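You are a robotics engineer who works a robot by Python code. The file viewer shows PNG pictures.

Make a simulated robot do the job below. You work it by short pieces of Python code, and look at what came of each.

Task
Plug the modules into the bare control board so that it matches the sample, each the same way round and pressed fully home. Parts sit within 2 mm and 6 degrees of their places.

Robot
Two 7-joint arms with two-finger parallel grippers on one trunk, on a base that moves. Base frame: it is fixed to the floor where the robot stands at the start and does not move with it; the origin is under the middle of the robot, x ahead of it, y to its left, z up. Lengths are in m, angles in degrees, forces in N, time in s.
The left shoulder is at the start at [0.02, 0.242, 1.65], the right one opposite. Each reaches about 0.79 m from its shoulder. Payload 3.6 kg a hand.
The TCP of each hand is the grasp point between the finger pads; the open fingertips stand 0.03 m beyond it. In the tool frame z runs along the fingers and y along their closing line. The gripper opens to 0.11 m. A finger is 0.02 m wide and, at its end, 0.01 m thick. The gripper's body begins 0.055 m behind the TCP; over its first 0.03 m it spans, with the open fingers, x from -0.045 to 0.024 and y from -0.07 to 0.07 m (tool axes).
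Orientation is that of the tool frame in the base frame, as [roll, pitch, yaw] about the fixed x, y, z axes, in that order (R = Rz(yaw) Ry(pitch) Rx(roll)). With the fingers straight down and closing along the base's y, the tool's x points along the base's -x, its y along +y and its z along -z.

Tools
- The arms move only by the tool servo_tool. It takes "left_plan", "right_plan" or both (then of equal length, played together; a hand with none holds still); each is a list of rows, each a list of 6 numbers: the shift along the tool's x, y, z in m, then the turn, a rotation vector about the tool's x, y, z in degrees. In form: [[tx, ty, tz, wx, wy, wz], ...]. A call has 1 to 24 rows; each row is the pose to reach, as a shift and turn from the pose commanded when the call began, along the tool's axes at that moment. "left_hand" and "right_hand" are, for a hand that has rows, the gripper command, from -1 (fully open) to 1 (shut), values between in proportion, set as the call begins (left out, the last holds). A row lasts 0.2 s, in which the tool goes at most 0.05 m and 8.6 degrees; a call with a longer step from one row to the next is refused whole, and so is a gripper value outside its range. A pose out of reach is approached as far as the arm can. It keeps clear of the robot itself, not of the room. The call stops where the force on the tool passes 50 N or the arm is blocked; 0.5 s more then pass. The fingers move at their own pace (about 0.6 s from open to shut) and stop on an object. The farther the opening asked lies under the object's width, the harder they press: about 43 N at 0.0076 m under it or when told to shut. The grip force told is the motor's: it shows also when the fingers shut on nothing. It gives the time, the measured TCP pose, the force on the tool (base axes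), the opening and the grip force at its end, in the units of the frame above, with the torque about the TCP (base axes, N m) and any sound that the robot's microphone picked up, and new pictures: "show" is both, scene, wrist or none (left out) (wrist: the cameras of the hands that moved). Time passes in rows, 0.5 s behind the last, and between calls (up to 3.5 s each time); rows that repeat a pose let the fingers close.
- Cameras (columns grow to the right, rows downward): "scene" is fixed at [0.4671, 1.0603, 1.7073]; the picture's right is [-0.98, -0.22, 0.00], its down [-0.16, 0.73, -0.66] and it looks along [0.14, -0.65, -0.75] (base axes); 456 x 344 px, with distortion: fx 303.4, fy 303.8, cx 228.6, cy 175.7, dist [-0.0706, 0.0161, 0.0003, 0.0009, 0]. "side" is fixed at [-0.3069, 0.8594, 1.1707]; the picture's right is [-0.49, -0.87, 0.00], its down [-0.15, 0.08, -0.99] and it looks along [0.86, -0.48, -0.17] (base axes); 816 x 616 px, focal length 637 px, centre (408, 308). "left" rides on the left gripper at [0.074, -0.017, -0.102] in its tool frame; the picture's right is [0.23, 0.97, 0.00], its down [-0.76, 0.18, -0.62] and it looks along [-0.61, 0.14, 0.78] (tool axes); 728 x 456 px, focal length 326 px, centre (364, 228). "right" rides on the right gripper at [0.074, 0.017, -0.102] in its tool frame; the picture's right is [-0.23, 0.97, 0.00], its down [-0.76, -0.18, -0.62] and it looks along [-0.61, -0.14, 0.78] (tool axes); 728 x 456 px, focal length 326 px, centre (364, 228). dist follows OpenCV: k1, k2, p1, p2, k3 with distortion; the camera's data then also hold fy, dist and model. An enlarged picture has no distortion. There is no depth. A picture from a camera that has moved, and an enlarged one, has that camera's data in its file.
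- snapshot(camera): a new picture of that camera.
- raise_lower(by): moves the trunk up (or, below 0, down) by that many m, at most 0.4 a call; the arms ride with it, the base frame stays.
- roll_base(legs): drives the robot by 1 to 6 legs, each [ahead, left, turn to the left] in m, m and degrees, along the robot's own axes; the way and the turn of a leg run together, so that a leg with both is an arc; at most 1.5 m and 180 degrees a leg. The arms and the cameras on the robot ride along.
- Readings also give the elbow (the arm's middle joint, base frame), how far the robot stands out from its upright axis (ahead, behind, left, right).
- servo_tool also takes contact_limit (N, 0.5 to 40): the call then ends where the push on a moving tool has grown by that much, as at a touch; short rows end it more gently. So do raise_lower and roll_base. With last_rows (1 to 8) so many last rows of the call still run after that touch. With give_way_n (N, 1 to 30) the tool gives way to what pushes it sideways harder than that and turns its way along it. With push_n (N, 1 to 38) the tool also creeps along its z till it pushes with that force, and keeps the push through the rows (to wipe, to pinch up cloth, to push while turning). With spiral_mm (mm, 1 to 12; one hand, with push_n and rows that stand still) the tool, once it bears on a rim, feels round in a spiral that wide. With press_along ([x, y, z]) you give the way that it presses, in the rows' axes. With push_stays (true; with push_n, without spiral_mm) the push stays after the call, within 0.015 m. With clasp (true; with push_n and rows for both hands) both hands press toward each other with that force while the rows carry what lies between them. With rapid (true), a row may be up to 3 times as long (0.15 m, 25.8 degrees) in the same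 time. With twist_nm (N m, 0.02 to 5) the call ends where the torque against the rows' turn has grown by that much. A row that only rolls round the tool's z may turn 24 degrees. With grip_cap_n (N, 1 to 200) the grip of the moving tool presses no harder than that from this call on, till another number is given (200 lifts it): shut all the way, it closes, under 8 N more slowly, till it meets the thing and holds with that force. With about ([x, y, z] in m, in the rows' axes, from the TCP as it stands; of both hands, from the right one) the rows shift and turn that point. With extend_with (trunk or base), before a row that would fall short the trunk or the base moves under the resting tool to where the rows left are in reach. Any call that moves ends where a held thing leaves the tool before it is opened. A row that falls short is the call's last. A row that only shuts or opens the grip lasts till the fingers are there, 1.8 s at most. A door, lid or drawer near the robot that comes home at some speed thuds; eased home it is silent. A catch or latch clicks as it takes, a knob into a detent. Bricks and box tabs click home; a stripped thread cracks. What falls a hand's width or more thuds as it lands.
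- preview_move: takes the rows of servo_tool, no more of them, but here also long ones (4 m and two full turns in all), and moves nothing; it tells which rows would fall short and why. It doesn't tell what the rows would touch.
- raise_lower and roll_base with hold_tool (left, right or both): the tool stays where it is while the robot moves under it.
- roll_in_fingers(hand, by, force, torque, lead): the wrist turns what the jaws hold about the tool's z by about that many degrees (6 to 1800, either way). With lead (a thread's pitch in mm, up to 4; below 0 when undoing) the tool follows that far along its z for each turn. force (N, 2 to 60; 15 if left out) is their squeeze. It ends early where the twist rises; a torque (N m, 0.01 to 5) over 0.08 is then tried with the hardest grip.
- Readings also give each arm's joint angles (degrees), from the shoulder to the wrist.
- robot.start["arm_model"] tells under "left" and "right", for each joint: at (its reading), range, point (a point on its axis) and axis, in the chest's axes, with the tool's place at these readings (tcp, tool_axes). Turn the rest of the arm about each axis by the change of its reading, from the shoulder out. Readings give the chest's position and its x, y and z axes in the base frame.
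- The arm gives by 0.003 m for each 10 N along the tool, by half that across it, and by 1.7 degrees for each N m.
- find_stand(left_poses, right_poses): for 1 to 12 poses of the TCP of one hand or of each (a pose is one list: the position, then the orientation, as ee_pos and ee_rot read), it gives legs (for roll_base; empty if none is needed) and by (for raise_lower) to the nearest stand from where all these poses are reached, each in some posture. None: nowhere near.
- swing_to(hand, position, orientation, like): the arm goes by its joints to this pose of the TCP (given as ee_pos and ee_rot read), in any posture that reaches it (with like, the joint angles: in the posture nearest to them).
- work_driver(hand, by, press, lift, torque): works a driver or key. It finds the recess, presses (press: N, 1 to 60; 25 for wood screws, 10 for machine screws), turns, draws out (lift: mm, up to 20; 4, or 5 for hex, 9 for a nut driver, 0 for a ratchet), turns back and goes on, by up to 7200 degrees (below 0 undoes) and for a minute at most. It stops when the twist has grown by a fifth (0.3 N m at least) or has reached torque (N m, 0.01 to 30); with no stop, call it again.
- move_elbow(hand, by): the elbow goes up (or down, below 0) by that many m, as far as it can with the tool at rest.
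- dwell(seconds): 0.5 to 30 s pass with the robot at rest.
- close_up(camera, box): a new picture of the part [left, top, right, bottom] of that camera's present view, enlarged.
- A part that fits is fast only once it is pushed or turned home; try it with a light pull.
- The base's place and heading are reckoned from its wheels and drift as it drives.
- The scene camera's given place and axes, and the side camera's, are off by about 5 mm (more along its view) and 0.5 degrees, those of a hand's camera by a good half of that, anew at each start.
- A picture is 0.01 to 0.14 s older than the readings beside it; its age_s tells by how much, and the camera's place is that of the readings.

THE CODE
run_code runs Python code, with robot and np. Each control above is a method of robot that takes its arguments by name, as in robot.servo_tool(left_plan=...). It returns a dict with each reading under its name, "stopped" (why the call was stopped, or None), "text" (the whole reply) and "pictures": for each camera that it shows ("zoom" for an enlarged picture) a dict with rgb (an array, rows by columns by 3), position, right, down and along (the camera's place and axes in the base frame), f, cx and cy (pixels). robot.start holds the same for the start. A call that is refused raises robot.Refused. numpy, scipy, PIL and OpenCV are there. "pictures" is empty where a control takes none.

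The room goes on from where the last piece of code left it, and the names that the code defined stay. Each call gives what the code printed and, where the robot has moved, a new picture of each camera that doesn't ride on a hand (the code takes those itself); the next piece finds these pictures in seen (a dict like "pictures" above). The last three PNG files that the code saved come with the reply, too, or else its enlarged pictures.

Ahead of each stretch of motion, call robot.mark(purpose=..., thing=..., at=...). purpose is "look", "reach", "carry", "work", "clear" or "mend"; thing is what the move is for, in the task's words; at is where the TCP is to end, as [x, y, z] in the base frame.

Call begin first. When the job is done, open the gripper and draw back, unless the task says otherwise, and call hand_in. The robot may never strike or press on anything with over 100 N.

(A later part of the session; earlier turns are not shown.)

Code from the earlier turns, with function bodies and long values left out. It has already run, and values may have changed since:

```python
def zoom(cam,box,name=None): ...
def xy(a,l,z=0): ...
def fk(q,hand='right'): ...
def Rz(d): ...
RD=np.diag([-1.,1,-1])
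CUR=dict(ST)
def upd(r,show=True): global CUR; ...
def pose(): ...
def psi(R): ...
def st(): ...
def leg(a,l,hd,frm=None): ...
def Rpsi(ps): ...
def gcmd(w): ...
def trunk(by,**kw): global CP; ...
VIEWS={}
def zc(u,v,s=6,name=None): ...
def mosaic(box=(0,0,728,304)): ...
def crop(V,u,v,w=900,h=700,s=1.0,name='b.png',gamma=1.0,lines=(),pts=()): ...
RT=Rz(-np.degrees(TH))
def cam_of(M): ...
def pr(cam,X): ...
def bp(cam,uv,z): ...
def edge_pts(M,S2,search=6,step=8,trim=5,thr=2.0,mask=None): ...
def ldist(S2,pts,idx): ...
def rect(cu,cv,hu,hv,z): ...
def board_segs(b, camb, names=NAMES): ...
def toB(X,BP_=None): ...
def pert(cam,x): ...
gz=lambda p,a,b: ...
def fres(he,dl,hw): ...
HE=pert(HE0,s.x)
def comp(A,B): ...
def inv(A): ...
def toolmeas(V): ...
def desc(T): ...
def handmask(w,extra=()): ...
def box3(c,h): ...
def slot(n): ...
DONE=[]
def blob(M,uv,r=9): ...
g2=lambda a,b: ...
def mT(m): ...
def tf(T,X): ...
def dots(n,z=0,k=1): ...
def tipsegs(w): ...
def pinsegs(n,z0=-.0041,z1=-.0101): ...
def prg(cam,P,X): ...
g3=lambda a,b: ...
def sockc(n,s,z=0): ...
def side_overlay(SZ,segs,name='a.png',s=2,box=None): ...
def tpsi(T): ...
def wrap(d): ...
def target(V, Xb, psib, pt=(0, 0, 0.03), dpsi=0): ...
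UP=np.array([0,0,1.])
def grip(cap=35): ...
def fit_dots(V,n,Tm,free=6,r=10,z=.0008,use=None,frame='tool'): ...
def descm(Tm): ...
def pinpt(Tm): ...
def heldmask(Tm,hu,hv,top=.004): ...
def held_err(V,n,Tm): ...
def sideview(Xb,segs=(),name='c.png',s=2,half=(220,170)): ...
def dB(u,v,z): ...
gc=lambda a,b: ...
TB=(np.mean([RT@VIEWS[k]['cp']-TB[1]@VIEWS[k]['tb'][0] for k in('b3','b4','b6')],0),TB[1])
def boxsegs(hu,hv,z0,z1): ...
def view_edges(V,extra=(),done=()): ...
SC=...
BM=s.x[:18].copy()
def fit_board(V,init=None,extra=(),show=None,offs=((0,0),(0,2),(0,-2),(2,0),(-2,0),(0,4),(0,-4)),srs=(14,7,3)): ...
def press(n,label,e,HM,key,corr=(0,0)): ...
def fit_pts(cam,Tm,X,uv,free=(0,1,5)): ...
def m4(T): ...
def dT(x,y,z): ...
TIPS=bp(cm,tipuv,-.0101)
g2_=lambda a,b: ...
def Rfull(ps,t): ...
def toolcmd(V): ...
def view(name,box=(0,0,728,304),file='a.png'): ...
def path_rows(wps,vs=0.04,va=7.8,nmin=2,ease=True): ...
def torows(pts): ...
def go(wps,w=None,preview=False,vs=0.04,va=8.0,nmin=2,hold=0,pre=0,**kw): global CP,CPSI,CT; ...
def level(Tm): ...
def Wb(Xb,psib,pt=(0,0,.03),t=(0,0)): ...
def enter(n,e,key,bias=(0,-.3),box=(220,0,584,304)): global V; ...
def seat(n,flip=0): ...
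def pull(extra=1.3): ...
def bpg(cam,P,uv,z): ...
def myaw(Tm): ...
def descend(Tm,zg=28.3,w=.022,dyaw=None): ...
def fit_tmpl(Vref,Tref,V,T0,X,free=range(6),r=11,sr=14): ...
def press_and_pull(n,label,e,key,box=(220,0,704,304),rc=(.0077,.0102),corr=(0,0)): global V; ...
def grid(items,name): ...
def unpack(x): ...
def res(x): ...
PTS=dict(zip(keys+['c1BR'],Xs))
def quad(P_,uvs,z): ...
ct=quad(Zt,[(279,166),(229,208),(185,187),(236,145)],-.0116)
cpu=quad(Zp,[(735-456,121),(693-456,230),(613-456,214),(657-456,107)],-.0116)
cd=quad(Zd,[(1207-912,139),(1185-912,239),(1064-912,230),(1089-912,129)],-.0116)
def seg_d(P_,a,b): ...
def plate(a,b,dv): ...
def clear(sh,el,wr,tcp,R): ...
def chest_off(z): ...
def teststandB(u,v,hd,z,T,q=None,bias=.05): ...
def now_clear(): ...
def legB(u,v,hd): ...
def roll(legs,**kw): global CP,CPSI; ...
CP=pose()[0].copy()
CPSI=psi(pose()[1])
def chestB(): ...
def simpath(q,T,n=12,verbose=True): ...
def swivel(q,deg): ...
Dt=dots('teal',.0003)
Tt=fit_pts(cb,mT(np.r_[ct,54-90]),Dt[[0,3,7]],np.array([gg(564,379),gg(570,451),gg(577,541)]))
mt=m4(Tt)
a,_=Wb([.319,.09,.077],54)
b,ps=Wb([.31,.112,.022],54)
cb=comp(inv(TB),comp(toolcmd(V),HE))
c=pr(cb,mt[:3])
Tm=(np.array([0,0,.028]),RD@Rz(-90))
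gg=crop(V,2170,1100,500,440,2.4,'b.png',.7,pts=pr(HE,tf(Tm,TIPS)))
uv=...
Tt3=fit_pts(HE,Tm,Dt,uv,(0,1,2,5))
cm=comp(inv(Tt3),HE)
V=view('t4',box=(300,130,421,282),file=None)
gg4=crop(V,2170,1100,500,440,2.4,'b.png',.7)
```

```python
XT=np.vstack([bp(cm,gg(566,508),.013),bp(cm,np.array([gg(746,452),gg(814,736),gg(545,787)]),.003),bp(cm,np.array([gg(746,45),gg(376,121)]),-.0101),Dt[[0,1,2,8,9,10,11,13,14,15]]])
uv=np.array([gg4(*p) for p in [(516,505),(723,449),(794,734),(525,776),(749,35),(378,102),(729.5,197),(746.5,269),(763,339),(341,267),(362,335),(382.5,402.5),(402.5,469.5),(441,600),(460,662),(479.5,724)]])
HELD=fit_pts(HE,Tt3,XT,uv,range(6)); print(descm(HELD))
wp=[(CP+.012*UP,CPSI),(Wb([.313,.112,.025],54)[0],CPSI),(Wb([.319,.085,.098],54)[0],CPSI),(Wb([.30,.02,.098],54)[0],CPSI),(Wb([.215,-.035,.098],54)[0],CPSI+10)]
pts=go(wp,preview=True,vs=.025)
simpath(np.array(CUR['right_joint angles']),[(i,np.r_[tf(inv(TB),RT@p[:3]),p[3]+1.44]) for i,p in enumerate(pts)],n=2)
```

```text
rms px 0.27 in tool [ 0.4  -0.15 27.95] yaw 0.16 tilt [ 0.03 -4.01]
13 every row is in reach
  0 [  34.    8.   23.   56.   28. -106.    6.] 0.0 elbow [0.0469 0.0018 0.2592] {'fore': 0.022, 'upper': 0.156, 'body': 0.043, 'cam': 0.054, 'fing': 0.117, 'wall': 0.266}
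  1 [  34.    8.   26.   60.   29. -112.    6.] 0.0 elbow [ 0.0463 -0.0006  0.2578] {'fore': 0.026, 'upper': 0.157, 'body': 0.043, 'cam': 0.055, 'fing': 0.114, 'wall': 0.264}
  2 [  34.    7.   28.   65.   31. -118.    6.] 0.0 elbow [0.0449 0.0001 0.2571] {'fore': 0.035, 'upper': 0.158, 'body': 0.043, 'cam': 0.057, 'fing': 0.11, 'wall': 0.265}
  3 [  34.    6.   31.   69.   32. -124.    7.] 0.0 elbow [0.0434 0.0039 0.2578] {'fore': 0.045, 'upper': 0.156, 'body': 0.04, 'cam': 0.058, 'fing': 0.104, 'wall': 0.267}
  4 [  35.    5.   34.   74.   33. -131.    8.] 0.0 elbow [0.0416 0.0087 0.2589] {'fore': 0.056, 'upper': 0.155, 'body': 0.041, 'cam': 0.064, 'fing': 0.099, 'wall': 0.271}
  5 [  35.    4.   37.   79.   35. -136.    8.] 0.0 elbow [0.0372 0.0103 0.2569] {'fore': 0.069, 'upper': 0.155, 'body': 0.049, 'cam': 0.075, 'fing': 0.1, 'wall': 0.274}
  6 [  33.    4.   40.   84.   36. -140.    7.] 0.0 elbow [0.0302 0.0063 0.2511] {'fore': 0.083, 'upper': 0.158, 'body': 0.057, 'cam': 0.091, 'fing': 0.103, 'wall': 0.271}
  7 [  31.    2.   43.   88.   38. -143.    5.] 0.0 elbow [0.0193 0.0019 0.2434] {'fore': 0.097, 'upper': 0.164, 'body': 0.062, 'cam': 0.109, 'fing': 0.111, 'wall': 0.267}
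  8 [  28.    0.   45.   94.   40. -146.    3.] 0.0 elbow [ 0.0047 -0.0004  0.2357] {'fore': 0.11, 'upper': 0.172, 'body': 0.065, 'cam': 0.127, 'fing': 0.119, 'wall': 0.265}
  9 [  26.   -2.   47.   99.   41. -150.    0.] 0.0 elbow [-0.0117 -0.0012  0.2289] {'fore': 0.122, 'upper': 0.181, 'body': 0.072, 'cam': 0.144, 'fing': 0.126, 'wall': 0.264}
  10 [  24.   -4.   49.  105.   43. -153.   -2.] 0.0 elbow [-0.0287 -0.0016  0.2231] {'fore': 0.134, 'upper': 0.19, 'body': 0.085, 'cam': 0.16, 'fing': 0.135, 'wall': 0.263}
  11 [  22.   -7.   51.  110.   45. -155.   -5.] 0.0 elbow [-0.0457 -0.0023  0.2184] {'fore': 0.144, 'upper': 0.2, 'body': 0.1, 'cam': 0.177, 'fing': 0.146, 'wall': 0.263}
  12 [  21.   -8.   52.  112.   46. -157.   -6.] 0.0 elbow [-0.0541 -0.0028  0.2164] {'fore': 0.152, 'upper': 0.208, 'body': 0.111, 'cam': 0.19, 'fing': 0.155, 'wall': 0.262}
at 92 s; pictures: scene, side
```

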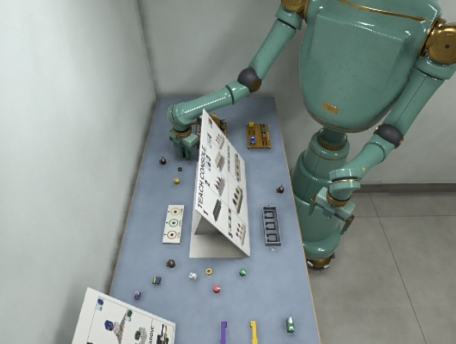

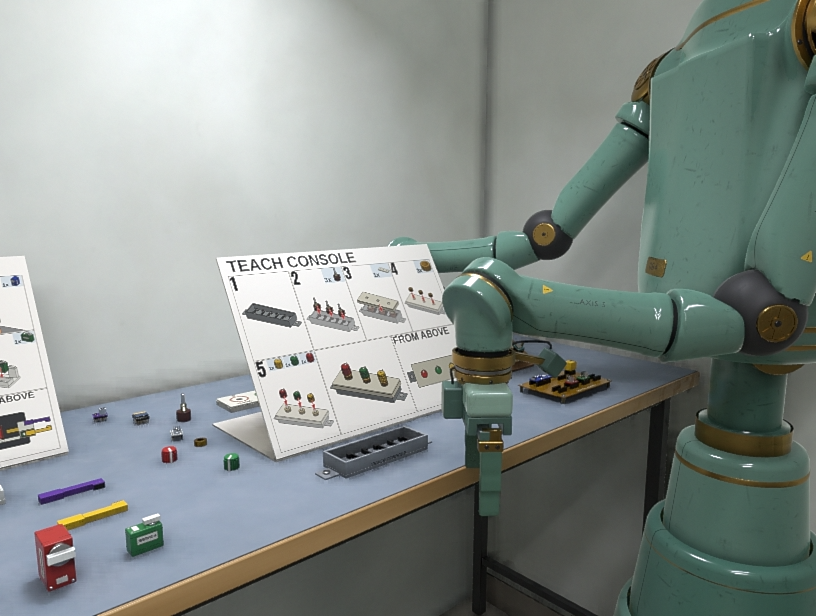

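```python
wp[-1]=(Wb([.255,-.015,.098],54)[0],CPSI+10)
t=level(HELD); g,ps=Wb(slot('teal')+[0,0,-.006],90,pinpt(HELD),t)
robot.mark(purpose='carry',thing='teal radio module',at=g.tolist())
go(wp,vs=.025); now_clear()
lg=legB(-.485,.085,65); print(lg)
roll([lg],hold_tool='right')
V=view('t5',box=(300,130,421,282))
XTt=XT[1:]
HELD2=fit_tmpl(VIEWS['t4'],HELD,V,HELD,XTt)
```

```text
t 95.1 stop None | al [ 0.8043 -0.1105  0.9685] psi 62.70 rot [180.0, 0.1, -104.4] F [0.1, 0.9, -0.6] w 0.0147 gf 30.9
   q [24.1, -2.2, 47.8, 102.0, 44.2, -151.8, -4.4] elbow [ 0.5307 -0.0949  1.0685] base [0.2401, -0.0045, 61.2] chest [ 0.2403 -0.0449  1.3494] L [0.3659 0.3738 0.8709]
   EXTRA ["right joints allow a turn about the tool's z of: [270.0, -200.0]"]
   cmd [ 0.8044 -0.1096  0.9697] 62.89 [0. 0.] meas-cmd mm [-0.  -0.9 -1.2]
board frame: base [-0.3174  0.0223] 49.7 shoulder [-0.1123 -0.1047  0.5068] elbow [-0.0189 -0.0071  0.2268] tcp [ 0.255  -0.0159  0.1268] {'fore': np.float64(0.14), 'upper': np.float64(0.193), 'body': np.float64(0.095), 'cam': np.float64(0.171), 'fing': np.float64(0.143), 'wall': np.float64(0.258)}
[-0.03764823984035112, 0.17545076824023978, 15.265000000000002]
t 99.5 stop None | al [ 0.8033 -0.1148  0.9684] psi 62.70 rot [-179.9, 0.0, -104.4] F [0.6, -0.6, -0.8] w 0.0147 gf 30.4
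   q [16.1, 37.8, 60.2, 62.3, 50.4, -127.2, -19.8] elbow [ 0.5137 -0.1022  1.1297] base [0.0579, 0.0228, 76.5] chest [0.0702 0.0227 1.3494] L [0.0837 0.4592 0.8702]
   cmd [ 0.8044 -0.1096  0.9697] 62.89 meas-cmd mm [-1.  -5.3 -1.3] []
board frame: base [-0.4906  0.0853] 65.0 shoulder [-0.2546  0.0142  0.5069] elbow [-0.0358 -0.0148  0.288 ] tcp [ 0.2541 -0.0203  0.1267] {'fore': np.float64(0.143), 'upper': np.float64(0.234), 'body': np.float64(0.099), 'cam': np.float64(0.175), 'fing': np.float64(0.147), 'wall': np.float64(0.25)}
14 of 15 rms px 0.58 in tool [ 0.15 -0.2  28.43] yaw 0.02 tilt [-0.31 -3.64]
at 100 s; pictures: scene, side, a.png
```

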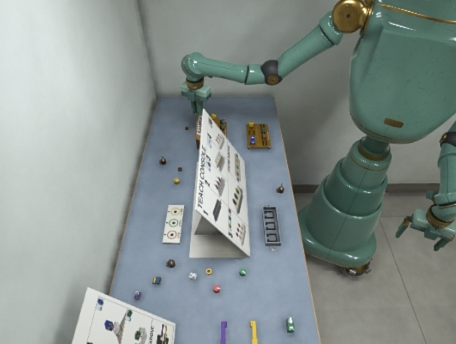

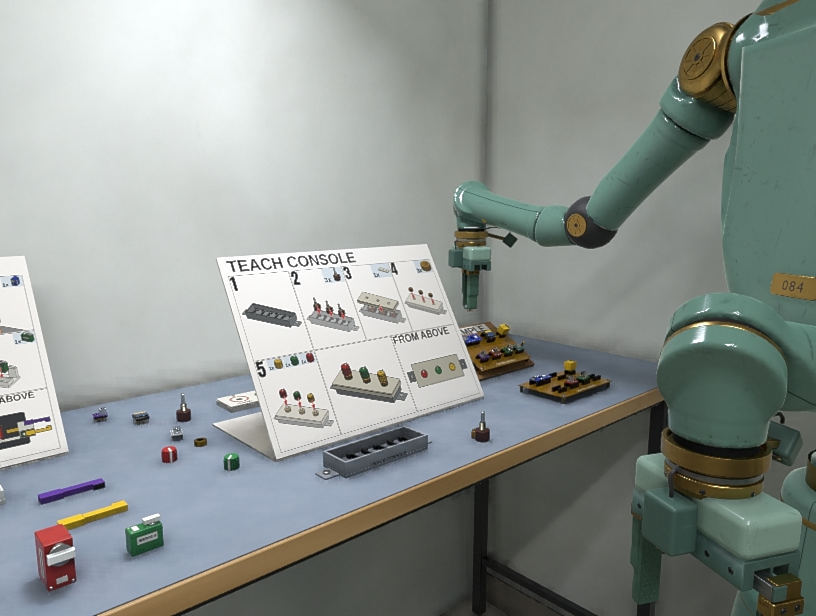

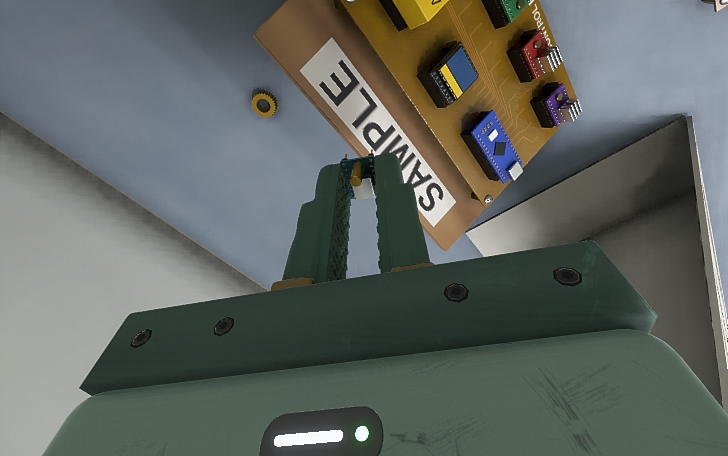

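```python
CP=pose()[0].copy(); CP[2]=.9697; CPSI=psi(pose()[1])
V=view('t5b',box=(440,90,728,250),file=None)
cw=comp(toolcmd(V),HE)
c=np.array([bp(cw,np.array([467.5,232.5])*6,TB[0][2]-.0187),bp(cw,np.array([693,116.5])*6,TB[0][2]-.0164)]); ex=tf(TB,np.array([[.2595,.151,0],[.0664,.1516,0]])); print(c-ex)
TB=(TB[0]+np.r_[(c-ex).mean(0)[:2],0],TB[1])
t=level(HELD); g,ps=Wb(slot('teal')+[0,0,.006],90,pinpt(HELD),t)
wp=[(Wb([.15,-.03,.092],75)[0],75),(g+.04*UP,ps,t),(g,ps)]
txt=robot.preview_move(right_plan=torows(path_rows(wp,.03)))['text']; print(txt)
simpath(np.array(CUR['right_joint angles']),[('a',(.15,-.03,.122,75)),('b',(-.024,-.056,.085,90)),('c',(-.024,-.056,.04,90))])
if 'every row' in txt and np.abs(c-ex)[:,:2].max()<.012:
    go(wp,vs=.03); now_clear()
    V=view('t6',box=(100,0,584,304),file=None); HM=(.0078,.0102,.013)
    HELD2=fit_tmpl(VIEWS['t4'],HELD,V,HELD,XTt)
    fit_board(V,extra=heldmask(HELD,*HM),show='a.png',offs=[(a,b) for a in(-3,0,3) for b in(-4,-2,0,2,4)]); e=held_err(V,'teal',HELD)*1e3
    crop(V,2170,1050,500,520,1.8,'b.png',.7,pts=pr(HE,tf(HELD,XT)))
    SZ=sideview(slot('teal')+[0,0,.007],np.concatenate([tf(comp(V['tb'],HELD),pinsegs('teal')[[0,7,15]]),board_segs(BM,SC[0],['teal'])[4:]]),s=4,half=(120,110))
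```

```text
[[-0.0056 -0.0047 -0.0187]
 [-0.0034 -0.0033 -0.0164]]
every row is in reach
  a [  10.   17.   72.   95.   60. -151.  -21.] 0.0 elbow [-0.1217  0.0119  0.2215] {'fore': 0.138, 'upper': 0.228, 'body': 0.097, 'cam': 0.174, 'fing': 0.144, 'wall': 0.257}
  b [  -9.  -11.   75.  124.   66. -144.  -40.] 0.0 elbow [-0.3011 -0.0189  0.2001] {'fore': 0.165, 'upper': 0.263, 'body': 0.141, 'cam': 0.22, 'fing': 0.166, 'wall': 0.246}
  c [ -13.  -11.   70.  117.   55. -126.  -49.] 0.0 elbow [-0.3115 -0.0349  0.2043] {'fore': 0.244, 'upper': 0.403, 'body': 0.179, 'cam': 0.272, 'fing': 0.206, 'wall': 0.23}
t 103.0 stop None | al [ 0.5185 -0.1475  0.8846] psi 88.50 rot [-176.0, 0.2, -78.6] F [0.4, 0.3, 0.5] w 0.0147 gf 30.7
   q [-39.3, 1.7, 47.5, 119.1, 61.1, -103.2, -31.7] elbow [ 0.2348 -0.2543  1.1016] base [0.058, 0.0228, 76.5] chest [0.0703 0.0226 1.349 ] L [0.0839 0.4591 0.8702]
   EXTRA ["right joints allow a turn about the tool's z of: [50.0, -160.0]"]
   cmd [ 0.5179 -0.1473  0.8857] 88.56 [ 4.01 -0.03] meas-cmd mm [ 0.6 -0.2 -1.1]
board frame: base [-0.486   0.0893] 65.0 shoulder [-0.2501  0.0181  0.5065] elbow [-0.3063 -0.1699  0.2599] tcp [-0.0254 -0.0559  0.0429] {'fore': np.float64(0.254), 'upper': np.float64(0.489), 'body': np.float64(0.183), 'cam': np.float64(0.277), 'fing': np.float64(0.207), 'wall': np.float64(0.095)}
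13 of 15 rms px 2.10 in tool [-0.54 -0.34 29.7 ] yaw 0.04 tilt [ 0.56 -3.13]
board fit n 180 med 0.15 inl 0.96 tool in board [-27.55 -56.95  43.6 ] psi 90.08 lean(top toward a,l) [-3.77 -0.5 ] | cmd in board [-26.   -55.78  43.97]
a.png origin (868, 0) scale 0.45
pin tips rel. slot mouth (mm) [-1.7  -0.87  5.62] yaw 0.24 tilt [ 0.24 -0.46]
b.png origin (1920, 790) scale 1.8
at 103 s; pictures: scene, side, a.png, b.png, c.png
```

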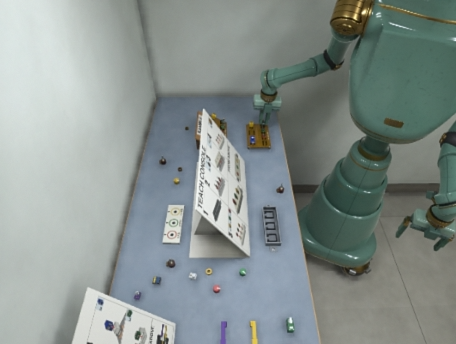

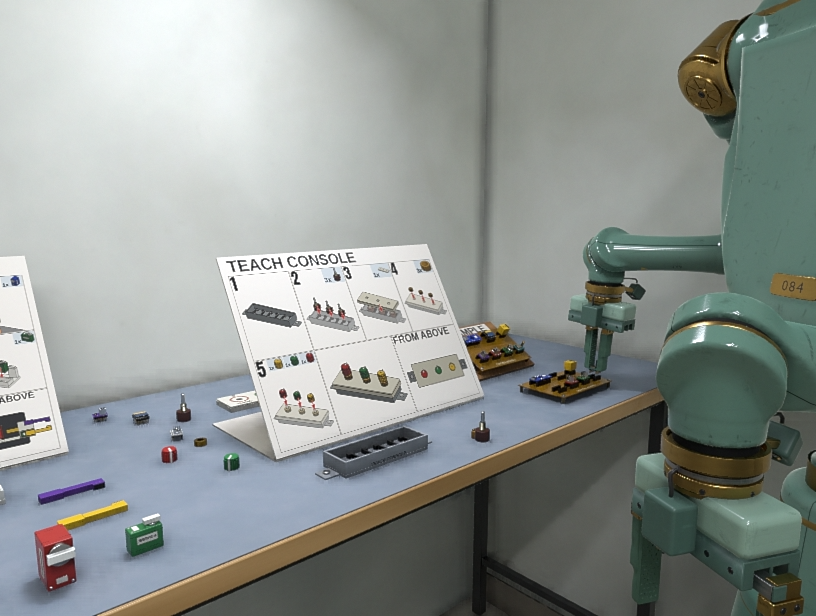

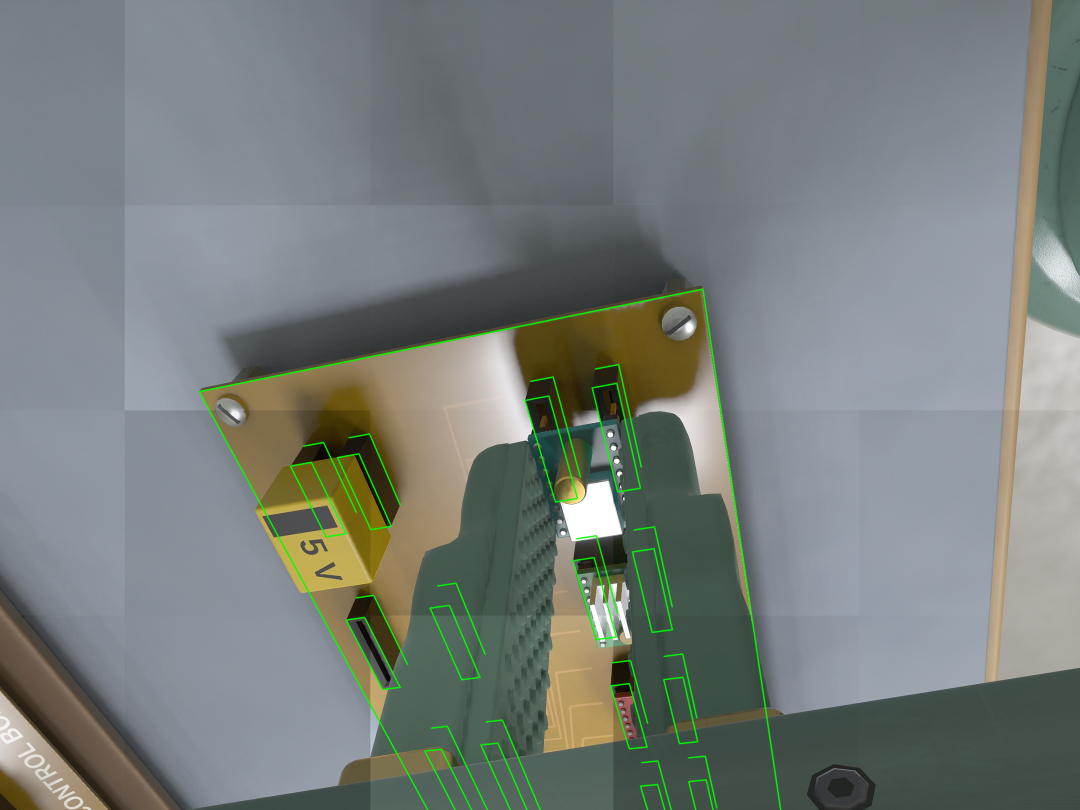

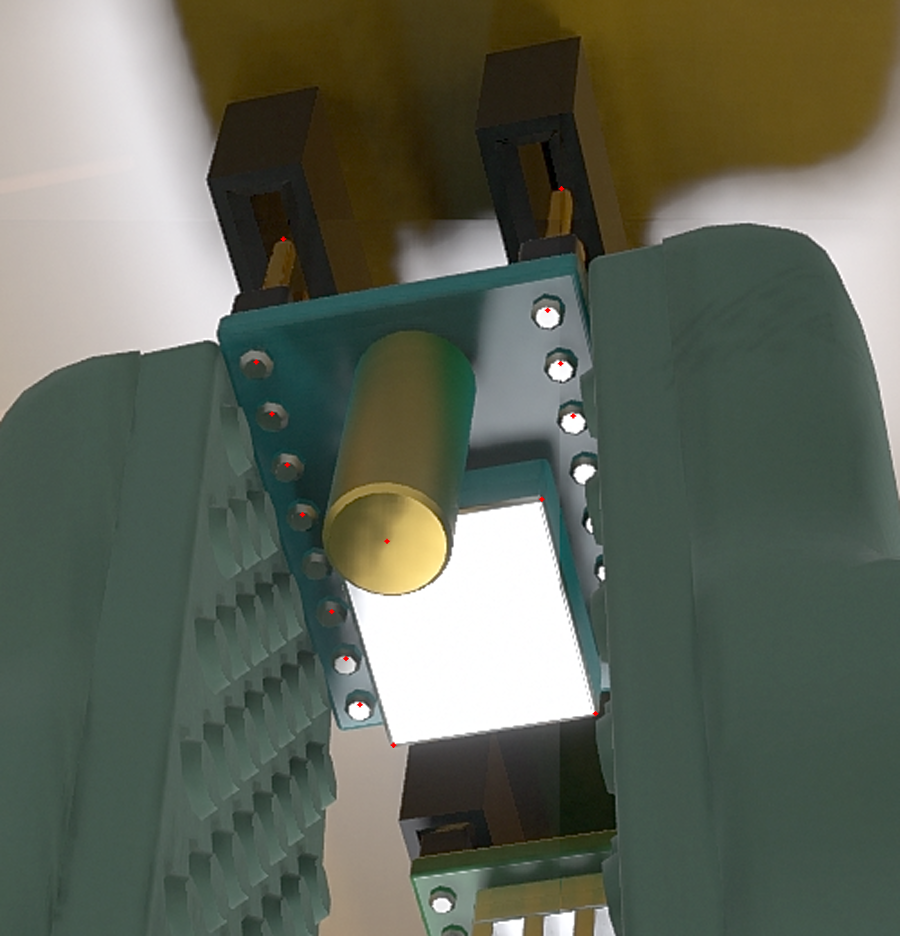

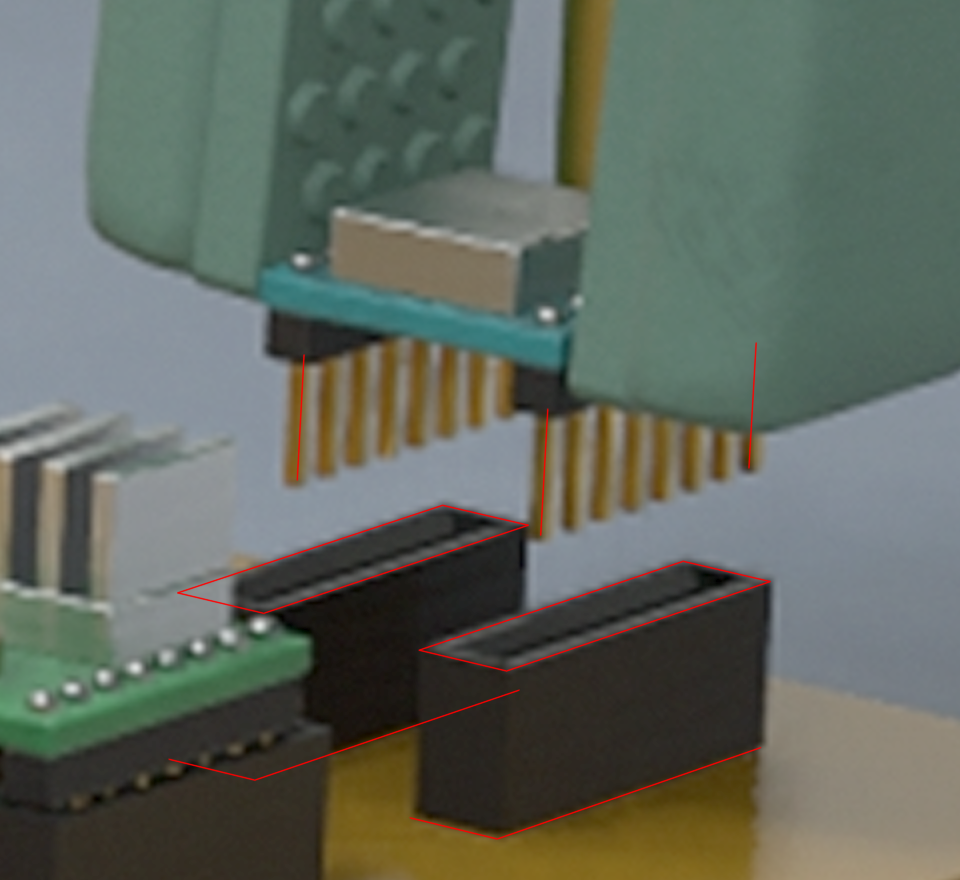

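```python
e=enter('teal',e+[0,.15,-.1],'t7',bias=(.1,-.1),box=(100,0,584,304))
SZ=sideview(slot('teal')+[0,0,.005],tf(comp(V['tb'],HELD),pinsegs('teal')[[0,7,15]]),s=3,half=(120,110))
SZ=sideview((slot('green')+slot('red'))/2+[0,0,.004],np.concatenate([tf(seat(n),rect(0,0,.0077,.0102,0)) for n in('green','red')]),s=4,half=(150,90),name='b.png')
```

```text
t 104.3 stop None | al [ 0.52   -0.1474  0.8774] psi 88.50 rot [-176.0, 0.2, -78.6] F [-0.7, -0.9, 6.2] w 0.0147 gf 30.0
   q [-38.8, 2.0, 47.0, 117.5, 60.0, -101.8, -32.6] elbow [ 0.2429 -0.2516  1.1   ] base [0.0579, 0.0228, 76.5] chest [0.0698 0.0227 1.3491] L [0.0835 0.4591 0.8701]
   EXTRA ["right joints allow a turn about the tool's z of: [50.0, -170.0]"]
   cmd [ 0.5197 -0.1467  0.8762] 88.56 [ 4.01 -0.03] meas-cmd mm [ 0.3 -0.7  1.2]
board fit n 142 med 0.14 inl 0.93 tool in board [-25.83 -56.62  36.91] psi 90.07 lean(top toward a,l) [-3.74 -0.5 ] | cmd in board [-24.2  -55.16  34.45]
[-0.03, 0.0, 0.03]
pin tips rel. slot mouth (mm) [-0.   -0.54 -1.07] yaw 0.24 tilt [ 0.27 -0.46]
at 104 s; pictures: scene, side, c.png, b.png
```

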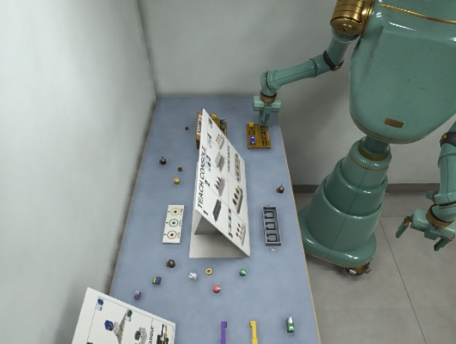

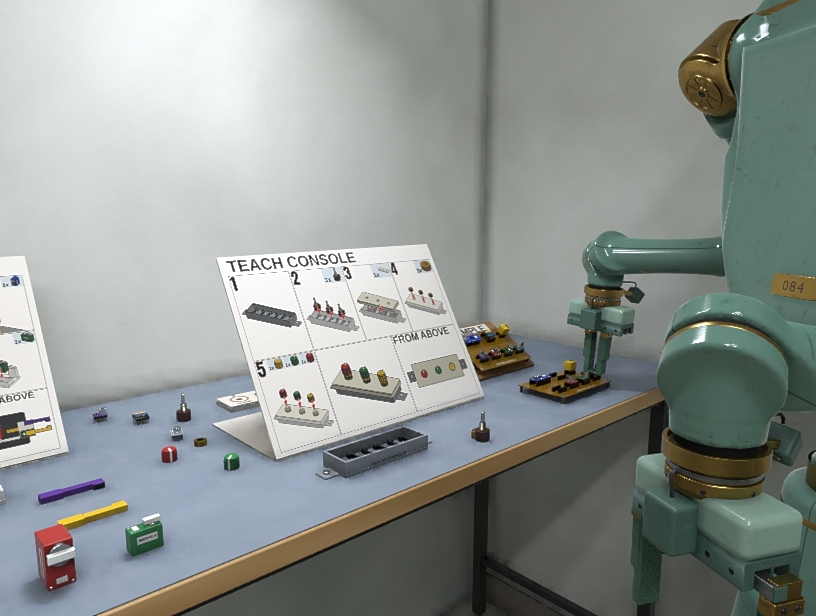

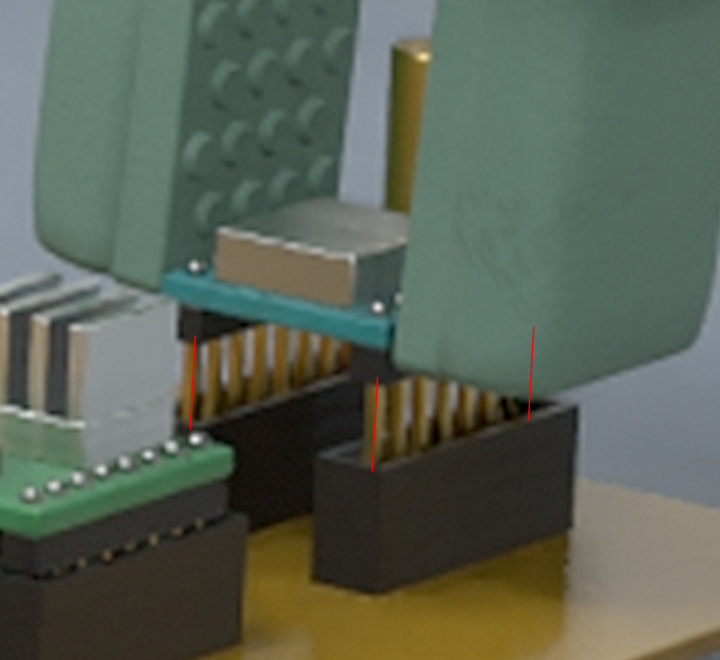

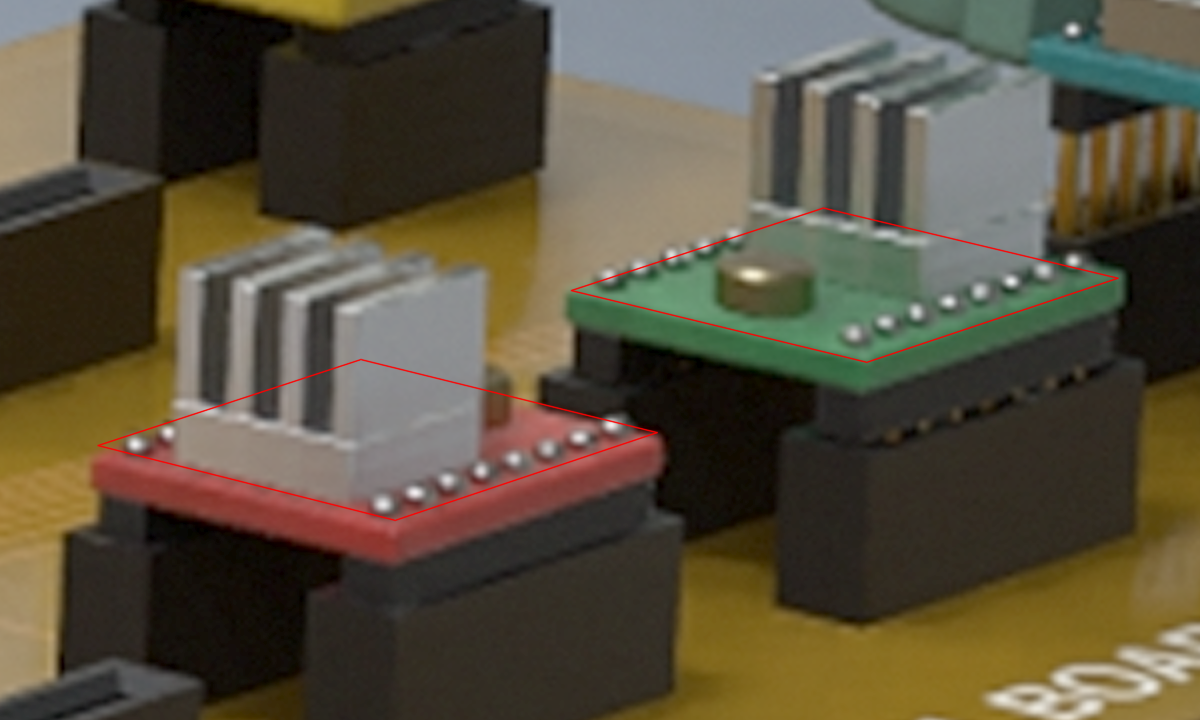

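```python
press_and_pull('teal','teal radio module',e,'t8',box=(100,0,584,304),corr=(0,.4))
```

```text
t 105.9 stop None | al [ 0.5201 -0.1479  0.872 ] psi 88.50 rot [-175.7, 0.0, -78.6] F [-0.3, -1.0, 18.2] w 0.0147 gf 30.7
   q [-38.5, 1.8, 46.5, 116.4, 58.6, -100.1, -33.6] elbow [ 0.2392 -0.2513  1.1   ] base [0.0579, 0.0228, 76.5] chest [0.0687 0.0231 1.3501] L [0.0835 0.4596 0.8711]
   EXTRA ["right joints allow a turn about the tool's z of: [40.0, -170.0]", 'heard: snap']
   cmd [ 0.5197 -0.1463  0.8652] 88.56 [ 4.01 -0.03] meas-cmd mm [ 0.4 -1.6  6.8]
[0.01, 0.04, 0.01]
board fit n 142 med 0.12 inl 0.92 tool in board [-26.15 -56.32  31.27] psi 90.09 lean(top toward a,l) [-4.09 -0.37] | cmd in board [-24.2  -54.76  23.48]
pin tips rel. slot mouth (mm) [-0.09 -0.32 -6.69] yaw 0.25 tilt [-0.08 -0.33]
t 106.8 stop None | al [ 0.5203 -0.148   0.8723] psi 88.40 rot [-176.0, 0.1, -78.7] F [-0.2, 0.1, -3.0] w 0.0147 gf 30.6
   q [-38.1, 1.3, 47.1, 116.8, 58.9, -101.3, -33.6] elbow [ 0.236  -0.2507  1.1004] base [0.058, 0.0228, 76.5] chest [0.0707 0.0222 1.3492] L [0.0846 0.4584 0.8707]
   EXTRA ["right joints allow a turn about the tool's z of: [40.0, -170.0]"]
   cmd [ 0.5197 -0.1463  0.8746] 88.56 [ 4.01 -0.03] meas-cmd mm [ 0.6 -1.7 -2.3]
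board fit n 141 med 0.11 inl 0.96 tool in board [-25.97 -56.27  31.48] psi 90.06 lean(top toward a,l) [-3.78 -0.42] | cmd in board [-24.2  -54.76  32.87]
pin tips rel. slot mouth (mm) [-0.11 -0.24 -6.5 ] yaw 0.22 tilt [ 0.23 -0.38]
at 107 s; pictures: scene, side, b.png, c.png
```

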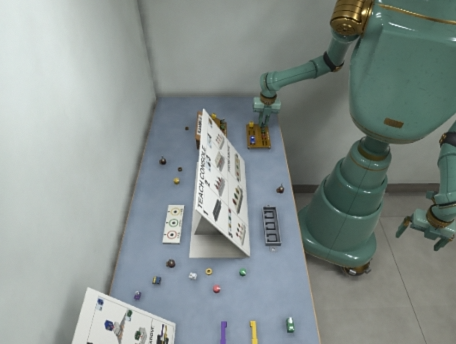

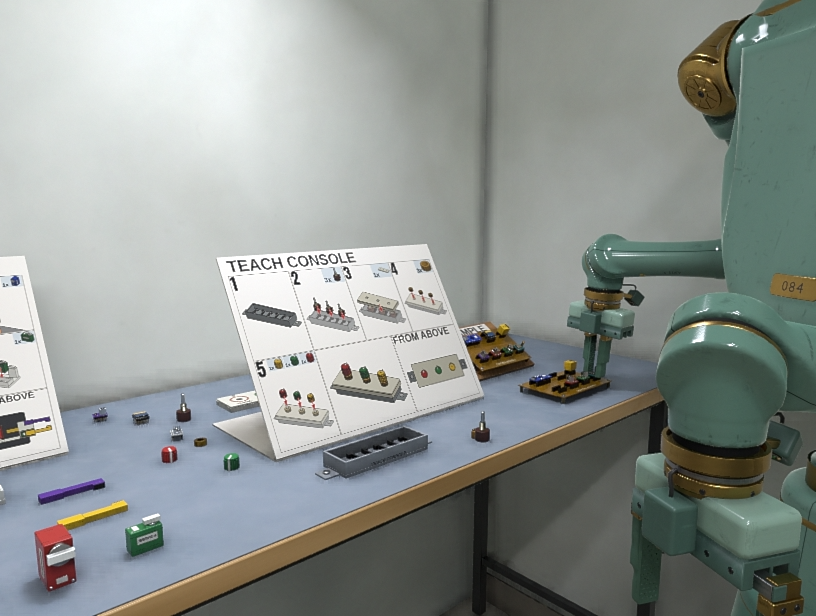

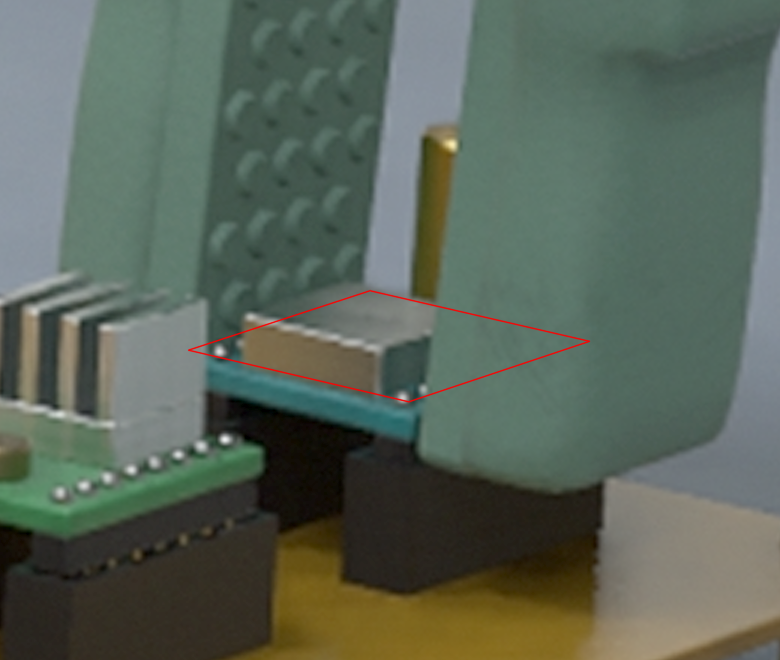

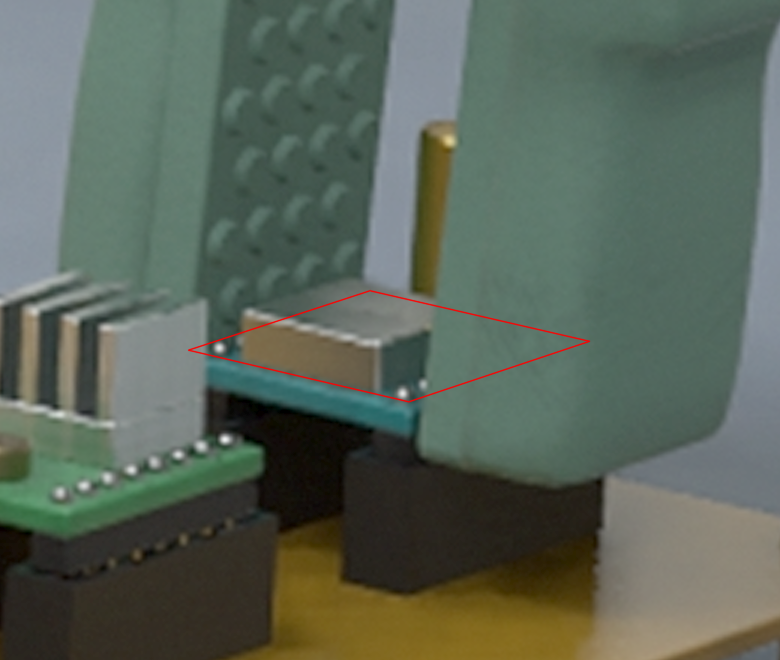

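```python
DONE.append('teal')
W=VIEWS['t6']; TB=(np.r_[(RT@W['cp']-TB[1]@W['tb'][0])[:2]+[.0003,.0008],TB[0][2]],TB[1]); print(TB[0])
g=CP+dB(0,5,62)
robot.mark(purpose='clear',thing='teal radio module',at=g.tolist())
go([(CP+dB(-1.5,0,30),CPSI),(g,CPSI-4,(0,0))],w=.034,pre=1,vs=.03); now_clear()
SZ=sideview(slot('teal')+[0,0,.005],tf(seat('teal'),rect(0,0,.0077,.0102,0)),s=3,half=(130,110))
gd,psd=Wb([cd[0],cd[1],-.0133],85.3)
robot.mark(purpose='reach',thing='display module',at=gd.tolist())
def legsB(*stands):
    out=[];frm=CUR['robot x, y, heading']
    for u,v,hd in stands:
        p=tf(TB,[u,v,0]); out.append(leg(p[0],p[1],hd+m4(TB)[3],frm)); w=xy(p[0],p[1]); frm=[w[0],w[1],hd+m4(TB)[3]+12.9]
    return out
lg=legsB((-.46,.79,65),(-.305,.88,65)); print(lg)
roll(lg)
z=CP[2]; CP=pose()[0].copy(); CP[2]=z; CPSI=psi(pose()[1])
V=view('d0')
```

```text
[ 0.5472 -0.0903  0.8417]
t 108.4 stop None | al [ 0.5198 -0.1422  0.937 ] psi 84.60 rot [-179.8, -0.1, -82.5] F [-0.7, 0.5, -0.2] w 0.0337 gf 0.0
   q [-40.3, 6.2, 50.9, 126.2, 76.7, -120.9, -13.9] elbow [ 0.2579 -0.2663  1.1138] base [0.0579, 0.0228, 76.5] chest [0.0704 0.0224 1.3497] L [0.0844 0.4585 0.8706]
   EXTRA ["right joints allow a turn about the tool's z of: [130.0, -170.0]"]
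   cmd [ 0.5198 -0.1413  0.9366] 84.56 [0. 0.] meas-cmd mm [-0.1 -0.9  0.4]
board frame: base [-0.488   0.0874] 65.0 shoulder [-0.2519  0.0159  0.5071] elbow [-0.2848 -0.1832  0.2721] tcp [-0.0261 -0.0526  0.0953] {'fore': np.float64(0.263), 'upper': np.float64(0.487), 'body': np.float64(0.193), 'cam': np.float64(0.287), 'fing': np.float64(0.215), 'wall': np.float64(0.082)}
[[0.648703906773476, 0.27139420488551924, -0.034999999999996596], [0.14707353140310686, -0.10244206343401786, 0.0]]
t 116.2 stop None | al [0.7196 0.6522 0.9363] psi 84.90 rot [-179.8, 0.0, -82.2] F [-0.1, -0.1, 0.0] w 0.0337 gf 0.1
   q [-40.3, 6.2, 50.8, 126.1, 76.7, -120.8, -14.1] elbow [0.461  0.5273 1.1108] base [0.0777, 0.8313, 76.7] chest [0.2691 0.8126 1.3512] L [0.2801 1.2492 0.8708]
   cmd [0.7202 0.6439 0.9366] 84.76 meas-cmd mm [-0.6  8.3 -0.3] []
board frame: base [-0.3079  0.8758] 65.2 shoulder [-0.0724  0.8127  0.5088] elbow [-0.1016  0.6152  0.2691] tcp [0.1538 0.7466 0.0946] {'fore': np.float64(0.147), 'upper': np.float64(0.234), 'body': np.float64(0.136), 'cam': np.float64(0.062), 'fing': np.float64(0.122), 'wall': np.float64(0.88)}
at 116 s; pictures: scene, side, c.png, a.png
```

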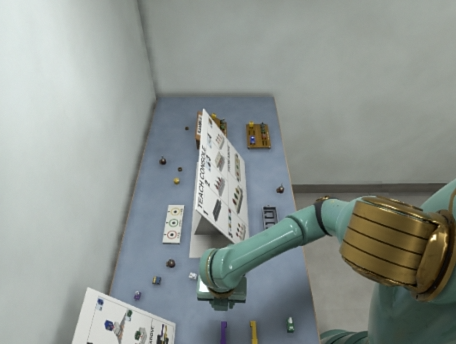

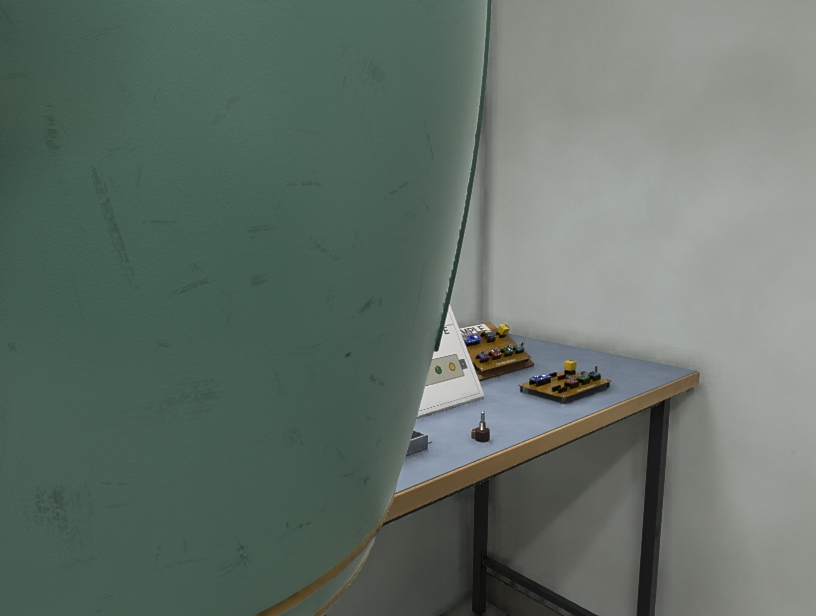

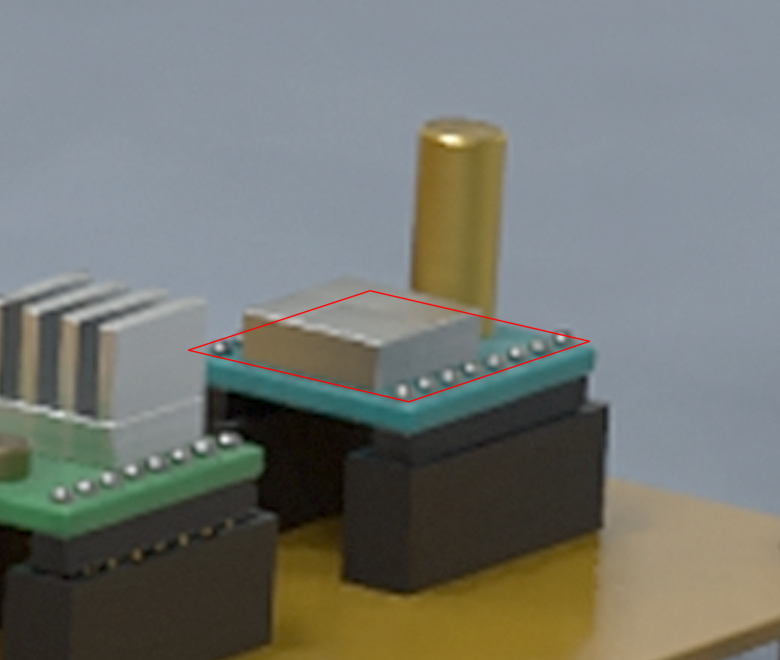

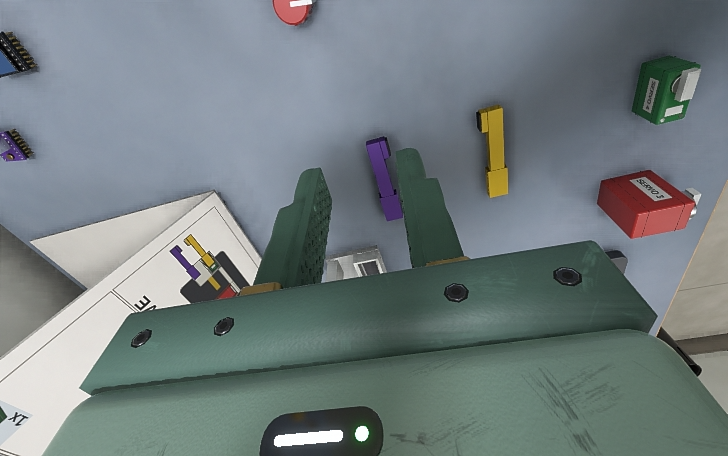

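```python
cb=comp(inv(TB),comp(toolcmd(V),HE))
print('card2 foot',bp(cb,np.array([217,192.5])*6,-.0164),PTS['c2BR'],'back',bp(cb,np.array([29,241.5])*6,-.0187))
md=np.r_[cd,85.3-90]; mp=np.r_[cpu,78.3-90]
L=np.concatenate([tf(mT(md),rect(0,0,.012,.0102,0)),tf(mT(mp),rect(0,0,.0077,.0102,0))])
ga=crop(V,150,330,300,340,3,'a.png',.6,lines=pr(cb,L)); gb=crop(V,150,870,300,300,3,'b.png',.6,lines=pr(cb,L))
```

```text
card2 foot [ 0.2816  0.7712 -0.0164] [ 0.2849  0.7693 -0.0164] back [ 0.4745  0.7695 -0.0187]
a.png origin (0, 160) scale 3
b.png origin (0, 720) scale 3
at 116 s; pictures: a.png, b.png
```

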